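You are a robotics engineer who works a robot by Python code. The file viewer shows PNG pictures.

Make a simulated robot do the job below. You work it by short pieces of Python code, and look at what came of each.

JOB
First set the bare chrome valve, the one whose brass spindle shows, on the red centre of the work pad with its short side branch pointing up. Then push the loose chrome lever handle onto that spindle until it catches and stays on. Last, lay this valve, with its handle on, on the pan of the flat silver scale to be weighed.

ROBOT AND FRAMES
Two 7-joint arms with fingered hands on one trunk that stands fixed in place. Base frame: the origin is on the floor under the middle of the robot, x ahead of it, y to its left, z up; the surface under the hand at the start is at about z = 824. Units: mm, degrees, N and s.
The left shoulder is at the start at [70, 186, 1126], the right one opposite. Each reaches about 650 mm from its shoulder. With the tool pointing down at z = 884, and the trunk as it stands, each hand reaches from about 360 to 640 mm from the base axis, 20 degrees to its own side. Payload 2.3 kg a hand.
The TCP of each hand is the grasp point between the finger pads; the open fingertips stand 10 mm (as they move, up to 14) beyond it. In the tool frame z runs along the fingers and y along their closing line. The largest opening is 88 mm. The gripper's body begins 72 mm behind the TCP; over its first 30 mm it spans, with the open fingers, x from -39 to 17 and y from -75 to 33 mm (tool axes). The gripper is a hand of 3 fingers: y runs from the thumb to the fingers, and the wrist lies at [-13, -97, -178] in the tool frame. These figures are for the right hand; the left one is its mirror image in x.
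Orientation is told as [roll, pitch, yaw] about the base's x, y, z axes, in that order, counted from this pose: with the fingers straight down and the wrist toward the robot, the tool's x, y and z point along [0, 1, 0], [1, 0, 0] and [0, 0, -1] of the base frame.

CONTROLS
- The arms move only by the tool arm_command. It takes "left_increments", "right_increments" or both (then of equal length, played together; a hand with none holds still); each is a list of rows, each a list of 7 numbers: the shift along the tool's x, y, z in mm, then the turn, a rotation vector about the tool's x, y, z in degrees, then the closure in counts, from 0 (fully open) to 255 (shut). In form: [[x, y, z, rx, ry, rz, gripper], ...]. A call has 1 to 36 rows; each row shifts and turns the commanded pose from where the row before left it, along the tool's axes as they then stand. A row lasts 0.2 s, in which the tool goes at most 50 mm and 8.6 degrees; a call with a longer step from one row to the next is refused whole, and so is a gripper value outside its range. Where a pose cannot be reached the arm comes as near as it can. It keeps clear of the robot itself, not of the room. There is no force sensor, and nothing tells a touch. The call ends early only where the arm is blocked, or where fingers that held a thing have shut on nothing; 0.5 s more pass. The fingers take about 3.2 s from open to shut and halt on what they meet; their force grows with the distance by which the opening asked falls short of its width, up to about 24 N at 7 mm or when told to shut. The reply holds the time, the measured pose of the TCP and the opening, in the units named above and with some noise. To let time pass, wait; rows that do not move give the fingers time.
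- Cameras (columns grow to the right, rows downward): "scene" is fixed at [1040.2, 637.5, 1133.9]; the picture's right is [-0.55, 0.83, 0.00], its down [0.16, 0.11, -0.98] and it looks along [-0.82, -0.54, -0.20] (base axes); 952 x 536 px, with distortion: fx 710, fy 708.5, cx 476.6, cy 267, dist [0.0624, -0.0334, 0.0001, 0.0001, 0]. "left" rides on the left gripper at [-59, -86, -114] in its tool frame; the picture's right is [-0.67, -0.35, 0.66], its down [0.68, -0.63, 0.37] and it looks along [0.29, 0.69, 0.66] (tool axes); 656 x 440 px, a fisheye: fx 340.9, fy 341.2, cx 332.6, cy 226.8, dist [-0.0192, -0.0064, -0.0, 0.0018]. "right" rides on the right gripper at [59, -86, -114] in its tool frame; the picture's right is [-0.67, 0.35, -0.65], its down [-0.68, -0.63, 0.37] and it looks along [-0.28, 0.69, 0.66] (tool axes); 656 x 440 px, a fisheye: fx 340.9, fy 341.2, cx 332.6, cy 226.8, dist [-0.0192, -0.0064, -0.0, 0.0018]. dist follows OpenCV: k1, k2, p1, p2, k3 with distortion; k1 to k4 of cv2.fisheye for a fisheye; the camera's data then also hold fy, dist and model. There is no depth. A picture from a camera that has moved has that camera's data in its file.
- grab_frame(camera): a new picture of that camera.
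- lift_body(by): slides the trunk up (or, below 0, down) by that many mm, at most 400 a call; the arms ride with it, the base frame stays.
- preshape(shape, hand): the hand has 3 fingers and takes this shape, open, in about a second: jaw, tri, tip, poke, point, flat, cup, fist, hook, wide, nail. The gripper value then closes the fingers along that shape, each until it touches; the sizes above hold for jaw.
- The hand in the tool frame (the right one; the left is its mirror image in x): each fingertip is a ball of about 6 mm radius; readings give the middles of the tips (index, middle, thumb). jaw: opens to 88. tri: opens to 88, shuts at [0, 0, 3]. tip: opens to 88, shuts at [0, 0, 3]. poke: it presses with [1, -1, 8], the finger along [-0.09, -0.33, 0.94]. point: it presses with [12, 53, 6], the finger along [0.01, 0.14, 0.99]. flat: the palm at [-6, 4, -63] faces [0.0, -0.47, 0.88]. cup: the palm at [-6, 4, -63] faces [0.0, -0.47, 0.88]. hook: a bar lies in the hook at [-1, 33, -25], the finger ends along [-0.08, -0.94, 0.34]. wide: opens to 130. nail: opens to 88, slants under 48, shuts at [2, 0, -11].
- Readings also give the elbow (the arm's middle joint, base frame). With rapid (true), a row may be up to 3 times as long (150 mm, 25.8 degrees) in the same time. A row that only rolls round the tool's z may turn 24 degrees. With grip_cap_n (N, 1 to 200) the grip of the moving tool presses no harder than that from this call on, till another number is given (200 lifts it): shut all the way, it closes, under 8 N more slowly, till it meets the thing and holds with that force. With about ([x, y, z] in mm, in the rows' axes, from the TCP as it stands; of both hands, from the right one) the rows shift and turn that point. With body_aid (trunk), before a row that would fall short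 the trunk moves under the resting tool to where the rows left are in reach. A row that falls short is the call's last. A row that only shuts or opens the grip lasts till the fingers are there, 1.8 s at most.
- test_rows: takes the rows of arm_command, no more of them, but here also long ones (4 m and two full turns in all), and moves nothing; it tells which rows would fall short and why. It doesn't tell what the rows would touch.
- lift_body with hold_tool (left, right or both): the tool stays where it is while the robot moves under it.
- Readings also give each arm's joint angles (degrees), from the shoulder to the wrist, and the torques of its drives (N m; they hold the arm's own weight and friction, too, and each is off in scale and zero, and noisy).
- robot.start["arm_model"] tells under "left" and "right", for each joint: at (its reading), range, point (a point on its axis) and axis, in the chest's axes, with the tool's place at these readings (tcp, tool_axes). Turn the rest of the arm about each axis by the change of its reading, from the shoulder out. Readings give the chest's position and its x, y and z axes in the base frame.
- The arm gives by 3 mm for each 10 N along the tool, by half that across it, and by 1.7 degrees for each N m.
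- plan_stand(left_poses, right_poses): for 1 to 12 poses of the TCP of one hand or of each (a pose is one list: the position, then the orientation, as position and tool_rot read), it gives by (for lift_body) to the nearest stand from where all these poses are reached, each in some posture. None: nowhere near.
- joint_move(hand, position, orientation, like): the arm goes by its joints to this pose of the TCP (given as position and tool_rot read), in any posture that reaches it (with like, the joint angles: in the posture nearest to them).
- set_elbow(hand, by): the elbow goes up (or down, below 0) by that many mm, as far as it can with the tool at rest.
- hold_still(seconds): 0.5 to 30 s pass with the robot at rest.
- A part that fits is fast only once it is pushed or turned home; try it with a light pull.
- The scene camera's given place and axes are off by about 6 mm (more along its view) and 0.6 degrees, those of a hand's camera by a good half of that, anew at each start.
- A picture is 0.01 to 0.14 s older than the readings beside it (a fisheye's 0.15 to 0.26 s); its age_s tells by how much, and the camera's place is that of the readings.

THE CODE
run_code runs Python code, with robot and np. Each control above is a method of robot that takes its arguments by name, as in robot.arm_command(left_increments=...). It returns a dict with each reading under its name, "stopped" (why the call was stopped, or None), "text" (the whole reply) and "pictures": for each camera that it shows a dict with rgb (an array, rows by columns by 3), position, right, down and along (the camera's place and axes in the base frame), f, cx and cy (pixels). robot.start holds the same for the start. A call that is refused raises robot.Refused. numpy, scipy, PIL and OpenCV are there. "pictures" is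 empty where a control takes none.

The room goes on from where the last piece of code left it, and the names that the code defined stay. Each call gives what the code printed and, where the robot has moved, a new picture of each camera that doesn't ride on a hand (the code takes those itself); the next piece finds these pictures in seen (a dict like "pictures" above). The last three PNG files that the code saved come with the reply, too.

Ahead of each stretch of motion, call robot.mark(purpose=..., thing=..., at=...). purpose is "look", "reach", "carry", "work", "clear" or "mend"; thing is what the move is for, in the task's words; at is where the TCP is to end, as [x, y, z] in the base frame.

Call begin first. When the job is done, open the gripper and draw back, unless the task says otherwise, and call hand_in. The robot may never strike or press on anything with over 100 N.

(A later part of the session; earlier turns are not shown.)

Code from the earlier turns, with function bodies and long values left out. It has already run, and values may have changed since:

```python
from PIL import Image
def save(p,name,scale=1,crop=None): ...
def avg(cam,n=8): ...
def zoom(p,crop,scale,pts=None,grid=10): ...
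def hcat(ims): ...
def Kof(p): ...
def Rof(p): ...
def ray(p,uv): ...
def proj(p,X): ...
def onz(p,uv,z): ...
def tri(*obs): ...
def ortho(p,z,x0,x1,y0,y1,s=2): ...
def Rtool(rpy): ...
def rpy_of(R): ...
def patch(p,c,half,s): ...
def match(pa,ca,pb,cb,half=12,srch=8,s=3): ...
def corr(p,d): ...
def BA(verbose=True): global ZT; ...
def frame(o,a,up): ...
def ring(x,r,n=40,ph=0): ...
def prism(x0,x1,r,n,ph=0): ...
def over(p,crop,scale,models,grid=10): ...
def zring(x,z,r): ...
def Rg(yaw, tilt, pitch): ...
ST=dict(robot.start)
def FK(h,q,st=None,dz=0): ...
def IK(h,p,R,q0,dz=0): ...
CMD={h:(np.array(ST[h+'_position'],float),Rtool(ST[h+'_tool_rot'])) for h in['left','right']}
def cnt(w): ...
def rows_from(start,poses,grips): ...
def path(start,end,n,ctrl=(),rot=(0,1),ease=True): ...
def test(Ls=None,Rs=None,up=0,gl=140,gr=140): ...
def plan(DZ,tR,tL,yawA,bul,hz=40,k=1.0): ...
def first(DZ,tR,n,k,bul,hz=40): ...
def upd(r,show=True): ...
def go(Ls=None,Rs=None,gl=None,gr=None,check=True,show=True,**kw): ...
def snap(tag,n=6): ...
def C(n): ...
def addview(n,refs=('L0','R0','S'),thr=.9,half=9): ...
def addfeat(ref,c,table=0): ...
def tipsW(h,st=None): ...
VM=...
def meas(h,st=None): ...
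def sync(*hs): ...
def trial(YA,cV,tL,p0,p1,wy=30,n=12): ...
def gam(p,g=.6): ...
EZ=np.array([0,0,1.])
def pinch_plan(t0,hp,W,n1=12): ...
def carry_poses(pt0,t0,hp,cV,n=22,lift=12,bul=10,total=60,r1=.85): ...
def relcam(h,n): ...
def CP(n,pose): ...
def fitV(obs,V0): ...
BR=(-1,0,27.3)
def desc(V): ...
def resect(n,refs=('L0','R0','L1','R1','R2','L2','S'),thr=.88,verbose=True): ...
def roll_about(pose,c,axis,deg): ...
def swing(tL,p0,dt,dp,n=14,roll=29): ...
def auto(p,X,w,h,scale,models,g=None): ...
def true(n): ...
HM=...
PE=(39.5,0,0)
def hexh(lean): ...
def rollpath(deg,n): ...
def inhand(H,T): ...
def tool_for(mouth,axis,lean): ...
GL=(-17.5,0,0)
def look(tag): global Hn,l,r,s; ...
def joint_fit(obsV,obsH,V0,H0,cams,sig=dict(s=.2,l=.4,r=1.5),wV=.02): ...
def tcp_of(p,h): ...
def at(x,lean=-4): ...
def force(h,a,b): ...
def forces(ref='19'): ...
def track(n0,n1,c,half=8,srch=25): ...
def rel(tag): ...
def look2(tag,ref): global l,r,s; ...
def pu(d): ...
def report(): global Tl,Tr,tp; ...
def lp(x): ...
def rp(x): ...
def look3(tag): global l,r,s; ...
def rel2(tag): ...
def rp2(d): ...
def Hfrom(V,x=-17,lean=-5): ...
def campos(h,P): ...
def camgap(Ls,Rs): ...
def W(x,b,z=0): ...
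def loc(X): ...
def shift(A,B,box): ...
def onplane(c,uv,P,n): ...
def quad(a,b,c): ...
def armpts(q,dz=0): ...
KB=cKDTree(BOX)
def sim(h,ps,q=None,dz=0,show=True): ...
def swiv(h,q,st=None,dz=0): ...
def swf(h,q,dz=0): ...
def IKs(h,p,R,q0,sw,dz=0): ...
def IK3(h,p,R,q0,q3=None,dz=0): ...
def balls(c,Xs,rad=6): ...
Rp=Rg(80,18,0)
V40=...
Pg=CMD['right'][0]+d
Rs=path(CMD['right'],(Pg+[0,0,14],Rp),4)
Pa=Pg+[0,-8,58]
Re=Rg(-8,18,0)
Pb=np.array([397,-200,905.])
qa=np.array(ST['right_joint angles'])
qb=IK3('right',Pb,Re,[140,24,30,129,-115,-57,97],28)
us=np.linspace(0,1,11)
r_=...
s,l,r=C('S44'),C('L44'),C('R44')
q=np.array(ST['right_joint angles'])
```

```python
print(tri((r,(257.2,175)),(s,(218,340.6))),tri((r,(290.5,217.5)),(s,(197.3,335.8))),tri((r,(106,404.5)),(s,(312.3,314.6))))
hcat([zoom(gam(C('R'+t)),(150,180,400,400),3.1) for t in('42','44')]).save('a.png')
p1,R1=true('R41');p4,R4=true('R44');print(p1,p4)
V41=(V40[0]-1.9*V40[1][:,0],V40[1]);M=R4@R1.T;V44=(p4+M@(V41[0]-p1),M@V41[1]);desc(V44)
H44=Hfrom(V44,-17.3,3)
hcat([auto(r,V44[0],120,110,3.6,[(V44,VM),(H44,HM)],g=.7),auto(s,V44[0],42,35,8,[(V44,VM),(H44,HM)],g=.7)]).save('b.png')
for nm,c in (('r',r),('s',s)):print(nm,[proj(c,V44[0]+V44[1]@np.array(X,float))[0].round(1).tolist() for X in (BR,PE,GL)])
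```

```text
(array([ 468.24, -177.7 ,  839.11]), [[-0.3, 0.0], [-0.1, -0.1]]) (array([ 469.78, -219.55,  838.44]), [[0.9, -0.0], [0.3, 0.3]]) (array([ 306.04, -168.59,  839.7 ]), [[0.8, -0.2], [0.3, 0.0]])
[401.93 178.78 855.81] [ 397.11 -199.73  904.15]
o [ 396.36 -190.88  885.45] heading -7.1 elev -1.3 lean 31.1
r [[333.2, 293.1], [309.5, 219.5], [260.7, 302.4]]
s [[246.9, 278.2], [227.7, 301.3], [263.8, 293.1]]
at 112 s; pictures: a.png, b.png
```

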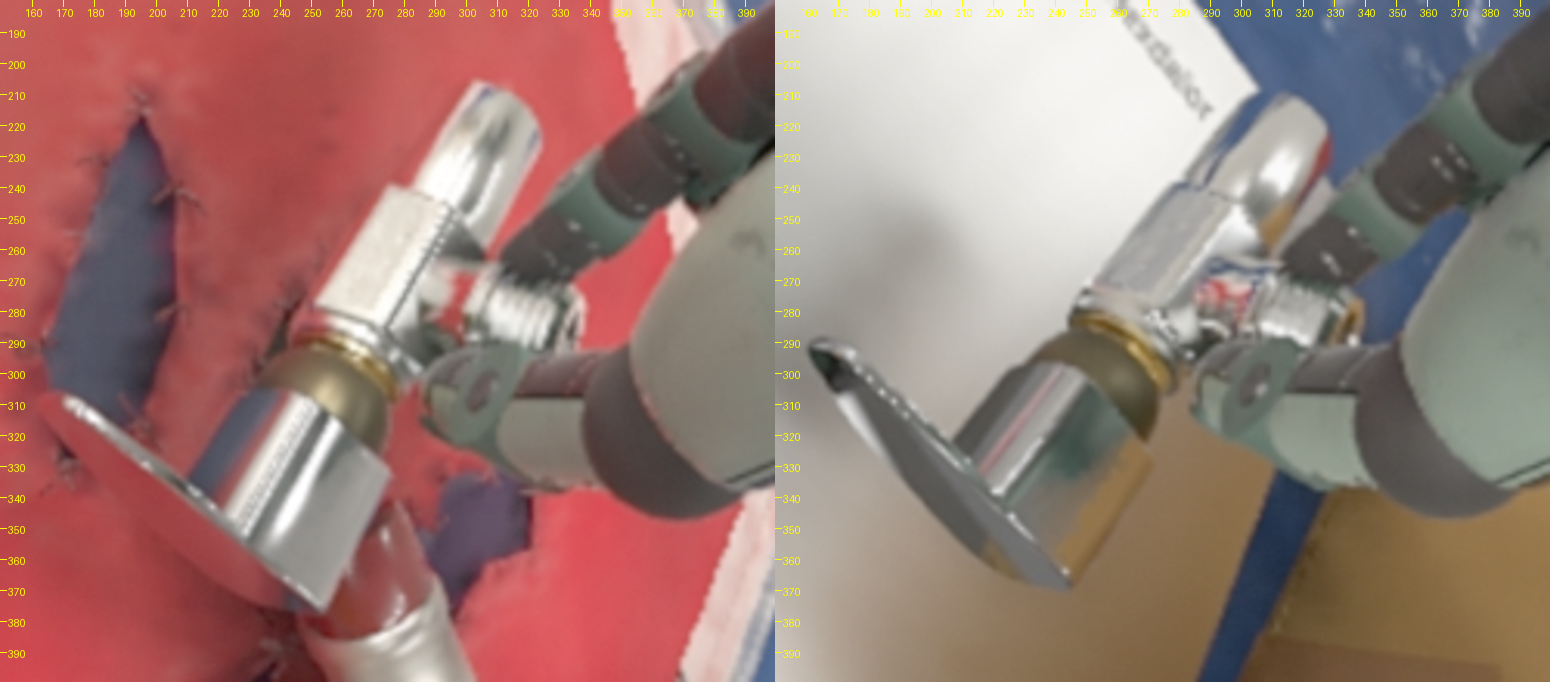

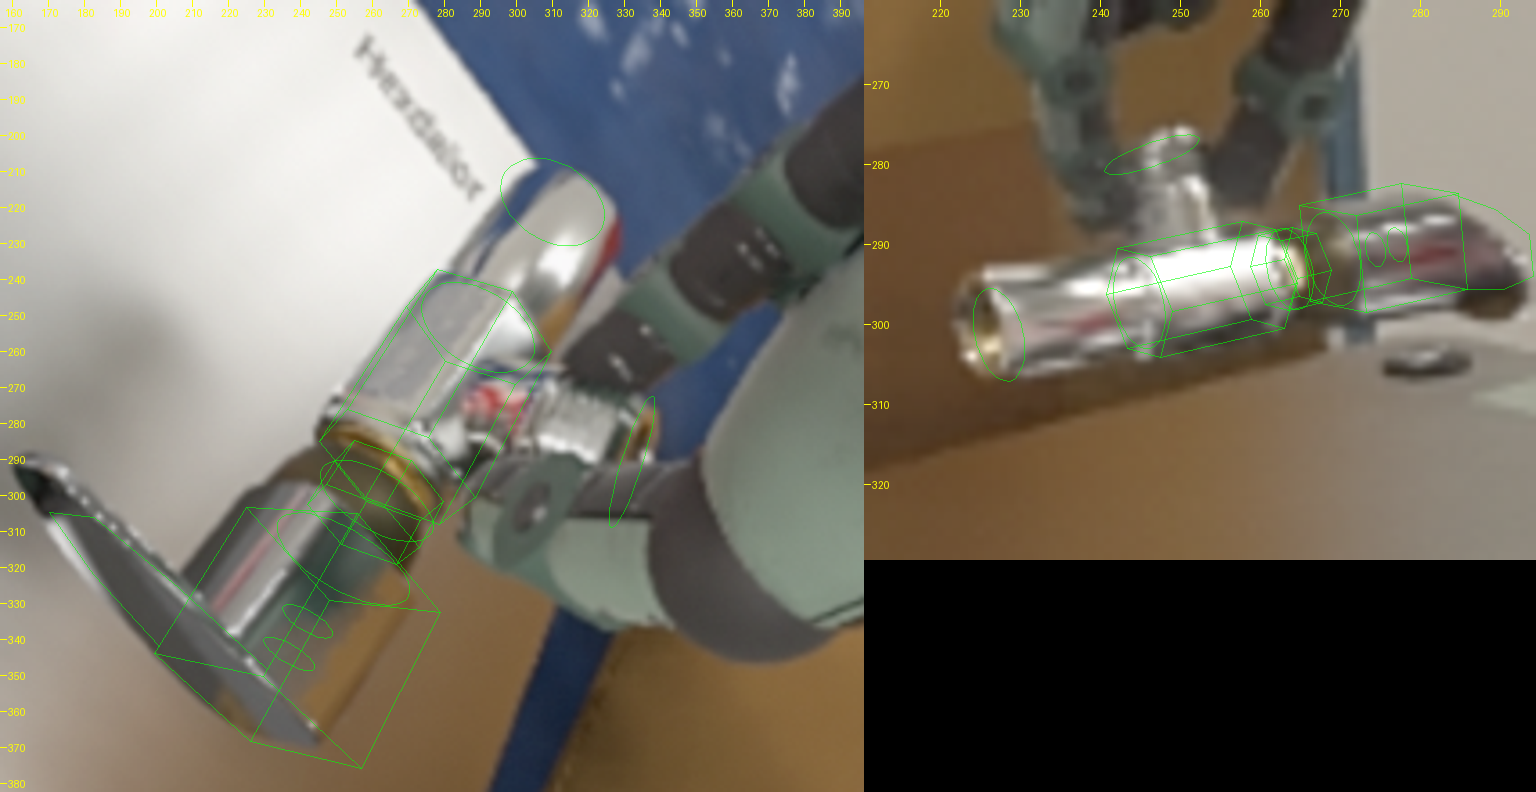

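```python
HB=(-47.8,0,0)
V44=fitV([(r,BR,(333,290)),(s,BR,(247.3,278.3)),(r,PE,(314,221.5)),(s,PE,(225.3,300.2)),(r,GL,(260,296.5)),(s,GL,(264,293.5)),(r,HB,(221,341))],V44);desc(V44)
H44=Hfrom(V44,-17.3,0)
hcat([auto(r,V44[0],120,110,3.6,[(V44,VM),(H44,HM)],g=.7),auto(s,V44[0],42,35,8,[(V44,VM),(H44,HM)],g=.7)]).save('b.png')
print(tri((r,(162,292)),(s,(293.5,295.5))))
```

```text
res [ 0.1 -0.  -0.4 -0.1  0.6  1.2 -0.6  0.8 -0.2 -3.9 -0.4 -0.  -0.6  2.9]
o [ 398.94 -190.06  885.77] heading -14.6 elev -1.7 lean 31.3
(array([ 356.91, -149.6 ,  882.68]), [[3.3, -0.3], [0.8, 0.4]])
at 112 s; pictures: b.png
```

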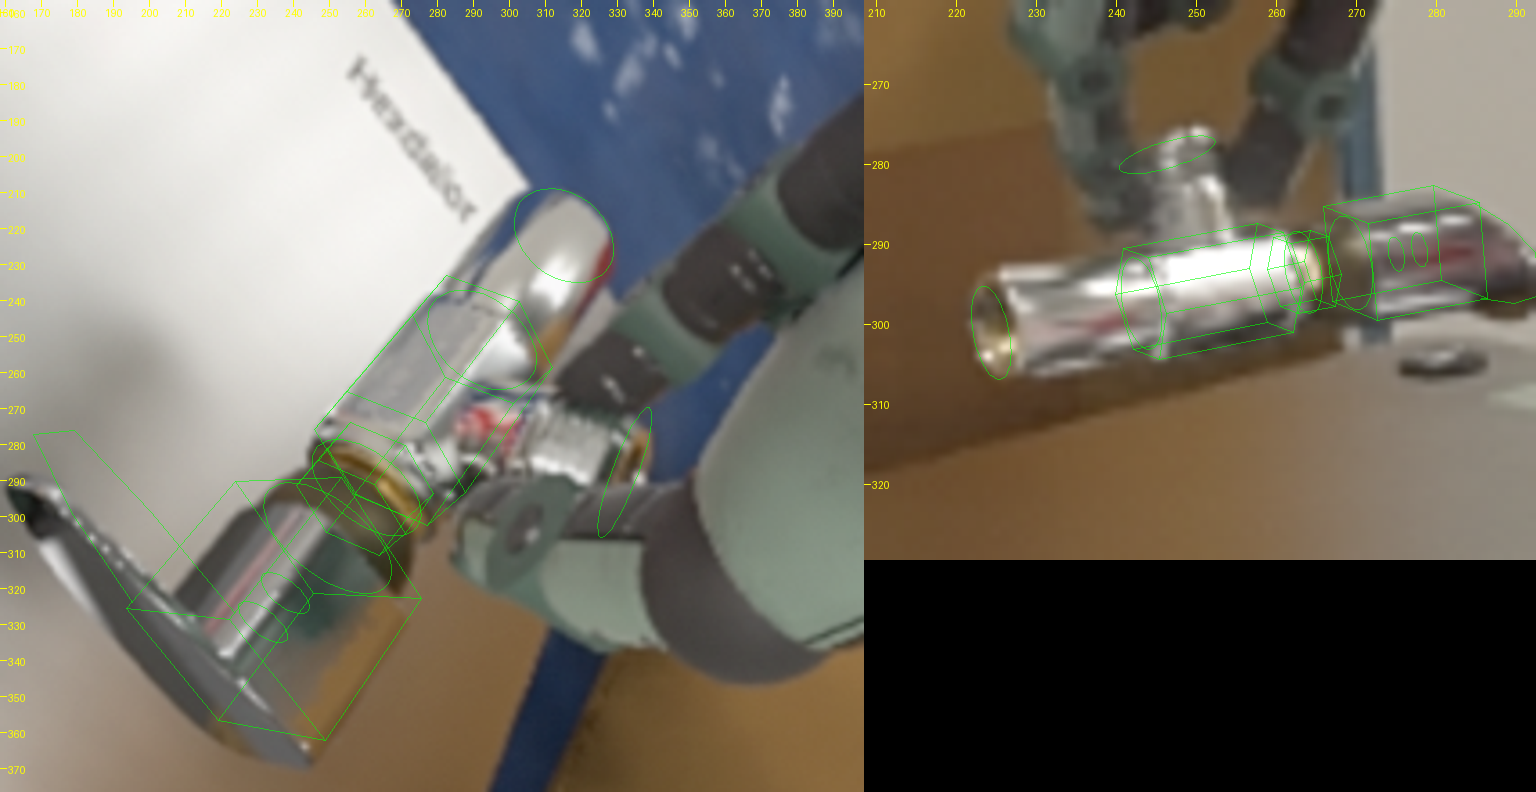

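```python
Pe=np.array([395,-203,868.6])
Rs=path(CMD['right'],(Pe,Re),8,ctrl=[Pe+[0,0,12]])
go(None,Rs+[Rs[-1]])
snap('45',3);s,l,r=C('S45'),C('L45'),C('R45')
save(gam(r),'a.png',2)
zoom(gam(s),(150,240,370,370),6.5).save('b.png')
```

```text
t 114.5 stopped None chest [3.9, 1.6, 1071.7]
left [390.7, 334.8, 914.1] [-15.0, -4.5, -9.7] w 26.5 err [ 0.7 -0.2 -0.9] [0.09 0.49 0.3 ] 
   q [56.3, 95.1, 122.2, 102.3, -69.5, -47.0, -4.6] tq [3.05, 2.56, 3.18, -0.01, 0.17, 0.29, 0.0] 
   tips [[-5.9, 19.3, 4.8], [8.7, 19.6, 3.0], [0.1, -19.7, 2.9]]
right [393.7, -203.6, 868.0] [-18.2, 0.2, -7.8] w 11.1 err [-1.3 -0.6 -0.6] [-0.17  0.23  0.2 ] 
   q [135.5, 21.5, 25.0, 127.6, -119.8, -55.9, 108.8] tq [5.07, -1.2, 1.57, -1.25, -0.21, -0.3, 0.05] 
   tips [[-0.6, 10.7, 4.3], [-6.6, -2.1, -49.3], [1.2, -14.7, 1.5]]
{"right joints allow a turn about the tool's z of": [160.0, -40.0]}
at 114 s; pictures: scene, a.png, b.png
```

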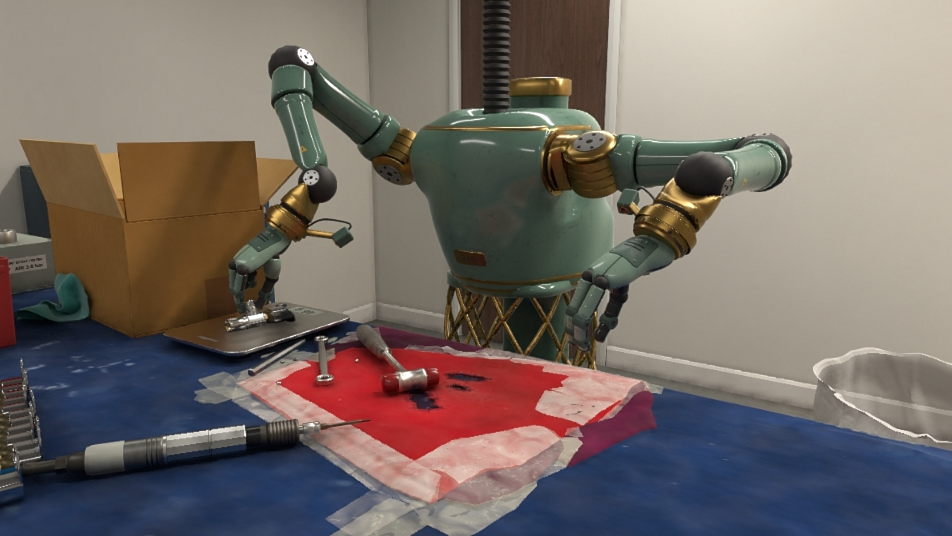

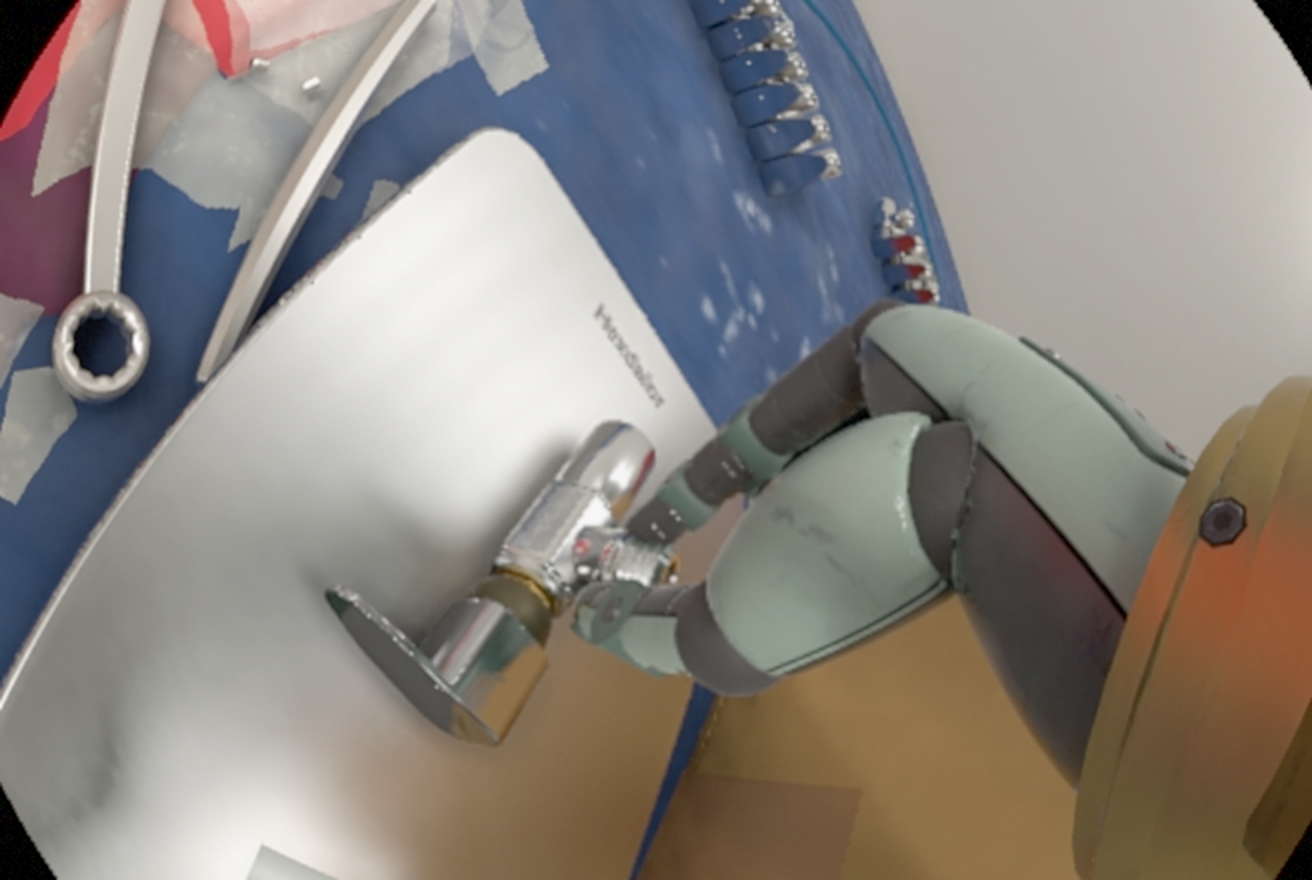

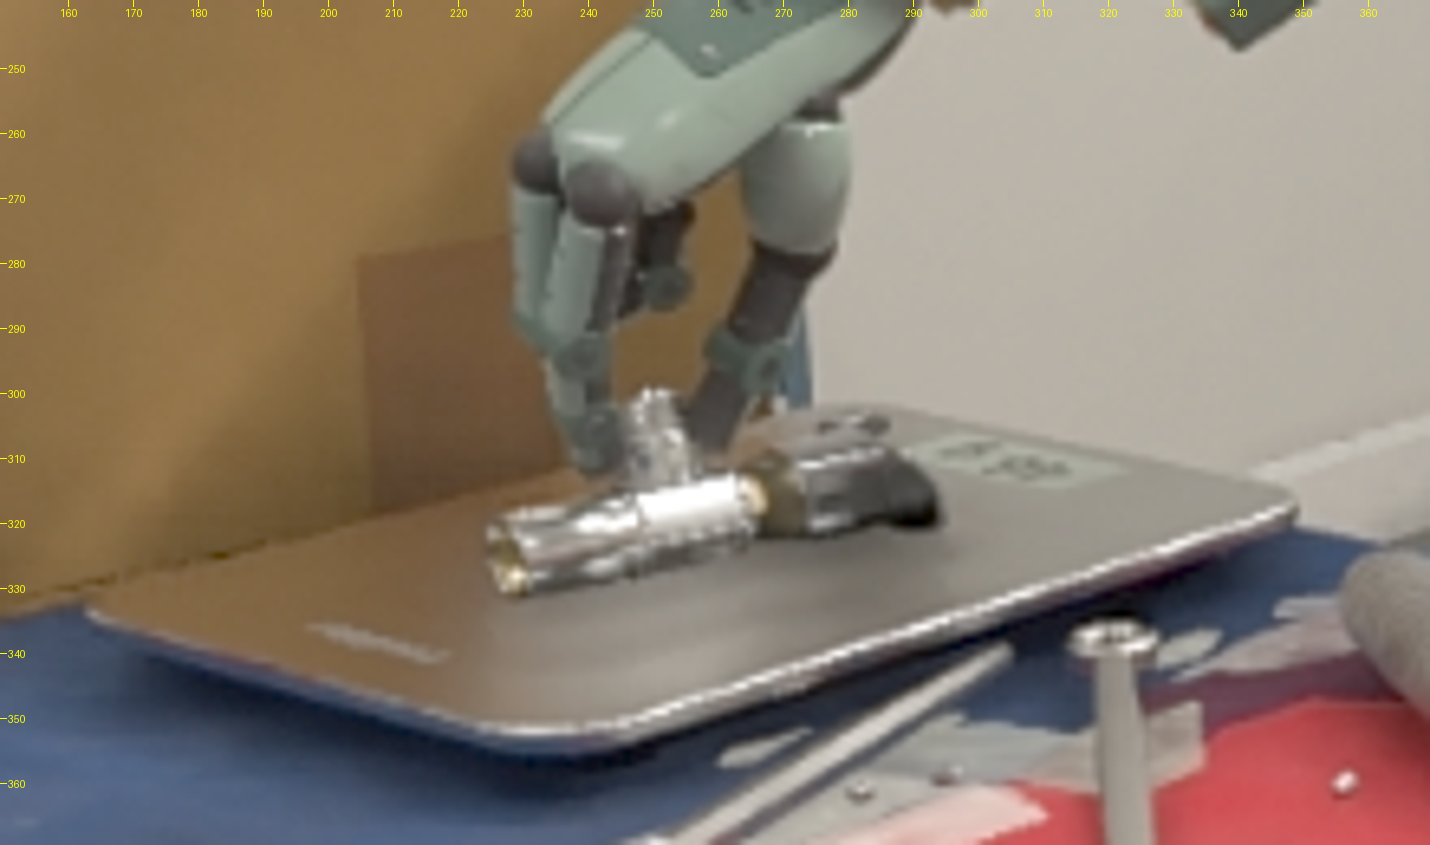

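```python
Pf=np.array([385,-150,965.])
Rs=[CMD['right']]+path(CMD['right'],(Pf,Rg(-5,10,0)),9,ctrl=[Pe+[0,8,55]],rot=(.3,1))
q=np.array(ST['right_joint angles']);o=[]
for p,R in Rs:q=IK3('right',p,R,q);o.append(KB.query(armpts(q))[0].min())
print(np.round(o),q.round(0));assert min(o)>85
robot.mark(purpose='clear',thing='valve with its handle on, lying on the scale',at=Pf.tolist())
go(None,Rs+[Rs[-1]],gr=[cnt(28)]*3+[cnt(55)]*(len(Rs)-2))
snap('46',5);s,l,r=C('S46'),C('L46'),C('R46')
save(gam(r),'a.png',2)
hcat([zoom(gam(s),(200,280,340,360),7),ortho(gam(s),839.5,270,320,-240,-160,7)]).save('b.png')
```

```text
[101. 107. 115. 125. 133. 140. 144. 149. 153. 155.] [162.  11.  25. 126. -84. -37.  89.]
t 117.9 stopped None chest [5.1, 2.8, 1072.7]
left [390.7, 334.8, 914.1] [-15.0, -4.5, -9.7] w 26.5 err [ 0.7 -0.2 -0.9] [0.09 0.49 0.3 ] 
   q [56.3, 94.9, 122.2, 102.2, -69.7, -47.1, -4.4] tq [3.02, 2.79, 3.14, 0.03, 0.21, 0.29, -0.02] 
   tips [[-5.9, 19.3, 4.8], [8.7, 19.6, 3.0], [0.1, -19.7, 2.9]]
right [386.4, -150.2, 965.4] [-10.2, 0.2, -4.9] w 54.0 err [ 1.4 -0.2  0.4] [-0.18  0.22  0.1 ] 
   q [155.2, 23.5, 35.3, 127.4, -91.4, -52.6, 89.2] tq [3.54, -1.12, 1.53, -1.98, -0.24, -0.08, 0.07] 
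   tips [[0.2, 32.8, 4.1], [-7.5, -3.0, -40.0], [-0.5, -34.1, 2.4]]
{"right joints allow a turn about the tool's z of": [160.0, -180.0]}
at 118 s; pictures: scene, a.png, b.png
```

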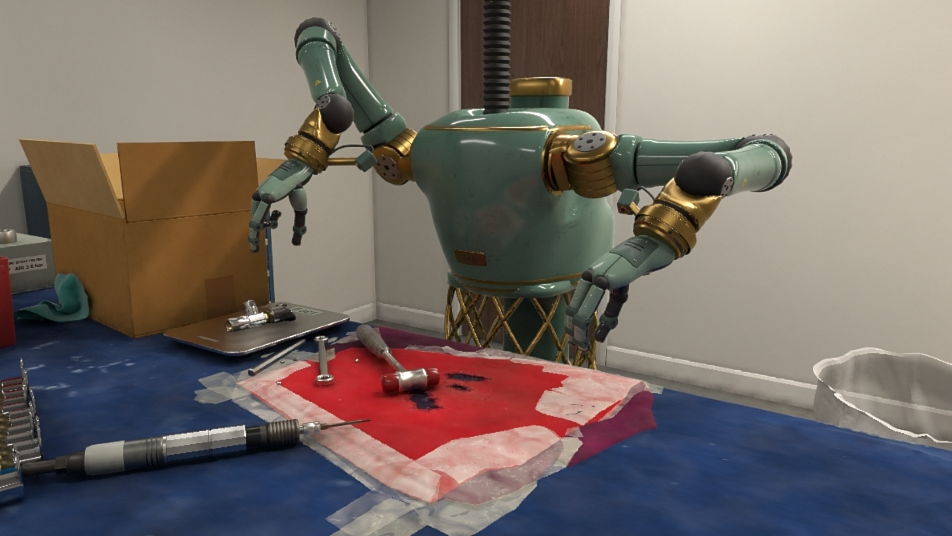

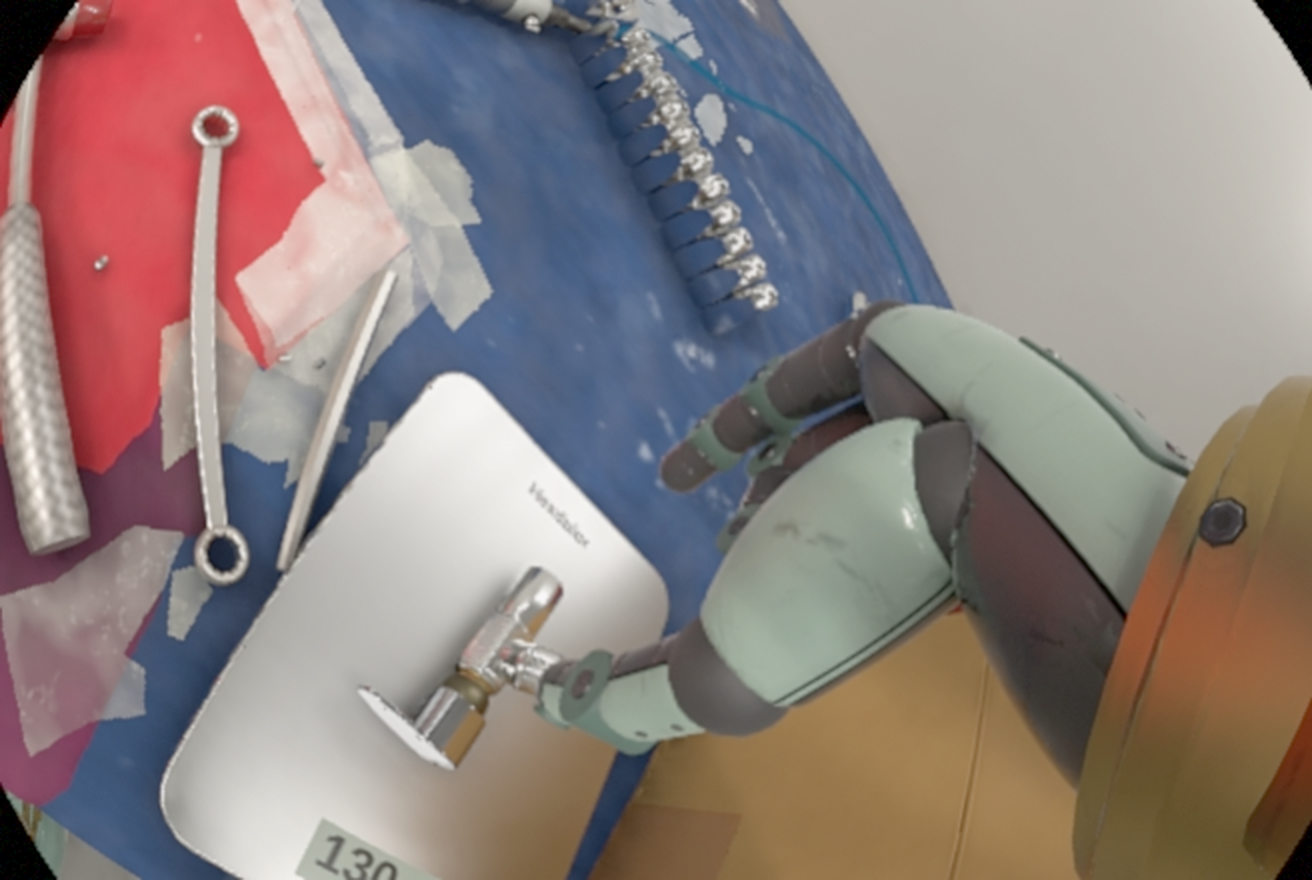

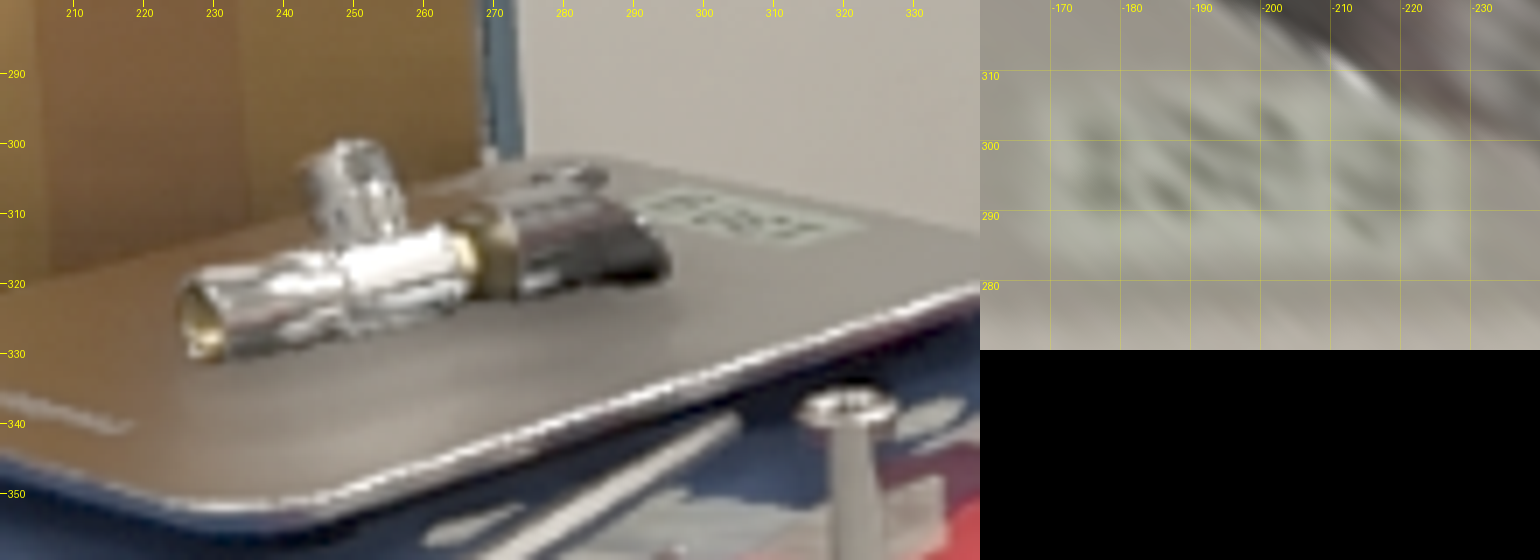

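```python
a=robot.start['pictures']['scene']['rgb'].astype(float);b=s['rgb'].astype(float)
Image.fromarray(np.vstack([a,np.clip(np.abs(a-b)*3,0,255)]).astype(np.uint8)).save('a.png')
zoom(gam(r),(160,270,300,400),7).save('b.png')
```

```text
at 118 s; pictures: a.png, b.png
```

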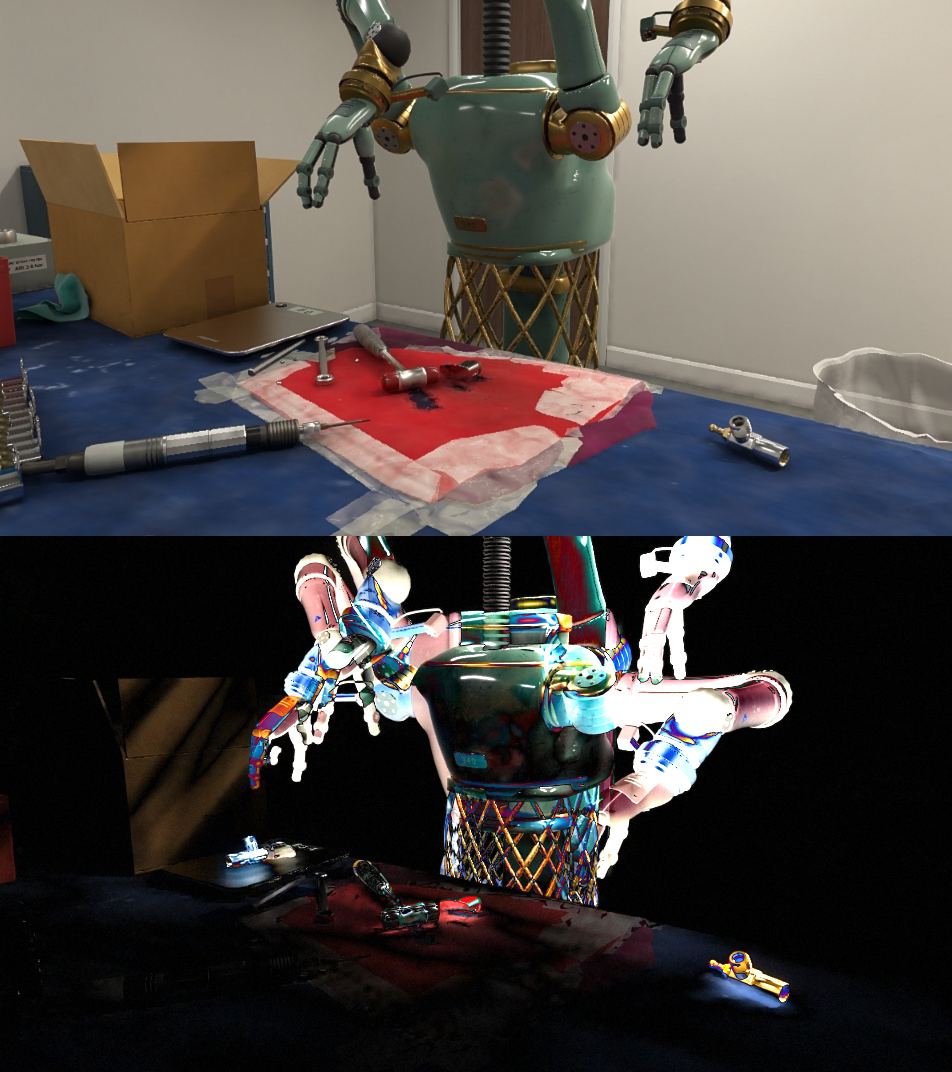

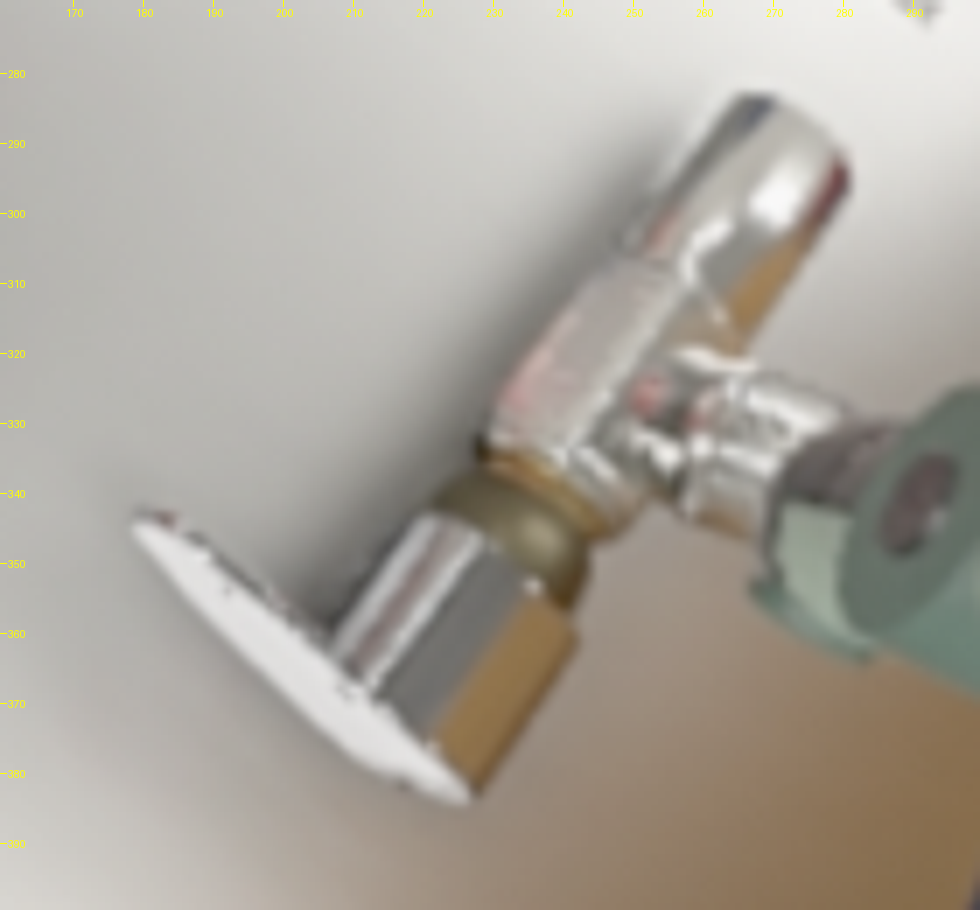

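```python
S0=robot.start['pictures']['scene']
for t in('1','5','6','15','20','23','27','33','34','37','39','43','46'):
    print(t,'head',shift(S0,C('S'+t),(379,368,415,396)),'grip',shift(S0,C('S'+t),(350,322,392,358)))
print('box',shift(S0,s,(15,135,135,230)),'scale',shift(S0,s,(160,328,215,352)))
```

```text
1 head (array([ 0.  , -0.12]), 0.99) grip (array([0., 0.]), 0.99)
5 head (array([-0.12,  0.  ]), 1.0) grip (array([0., 0.]), 0.99)
6 head (array([-0.12,  0.  ]), 1.0) grip (array([0., 0.]), 0.99)
15 head (array([-0.12, -0.12]), 0.99) grip (array([-0.12,  0.  ]), 0.98)
20 head (array([ 0.  , -0.12]), 0.99) grip (array([0., 0.]), 0.98)
23 head (array([-0.12, -0.25]), 0.99) grip (array([0.  , 0.12]), 0.99)
27 head (array([-0.12, -0.25]), 0.99) grip (array([0., 0.]), 0.98)
33 head (array([ 0.  , -0.12]), 0.99) grip (array([-0.12,  0.  ]), 0.97)
34 head (array([0.38, 0.75]), 0.99) grip (array([1.88, 0.5 ]), 0.94)
37 head (array([-0.12,  1.  ]), 0.98) grip (array([1.75, 0.5 ]), 0.94)
39 head (array([0., 1.]), 0.98) grip (array([1.75, 0.5 ]), 0.95)
43 head (array([0., 1.]), 0.98) grip (array([1.75, 0.5 ]), 0.95)
46 head (array([0.12, 1.12]), 0.99) grip (array([1.75, 0.5 ]), 0.94)
box (array([0., 0.]), 0.99) scale (array([0., 0.]), 0.99)
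at 118 s; pictures: none, as the robot has not moved
```

Request:
hand_in()

```text
Handed in.
```

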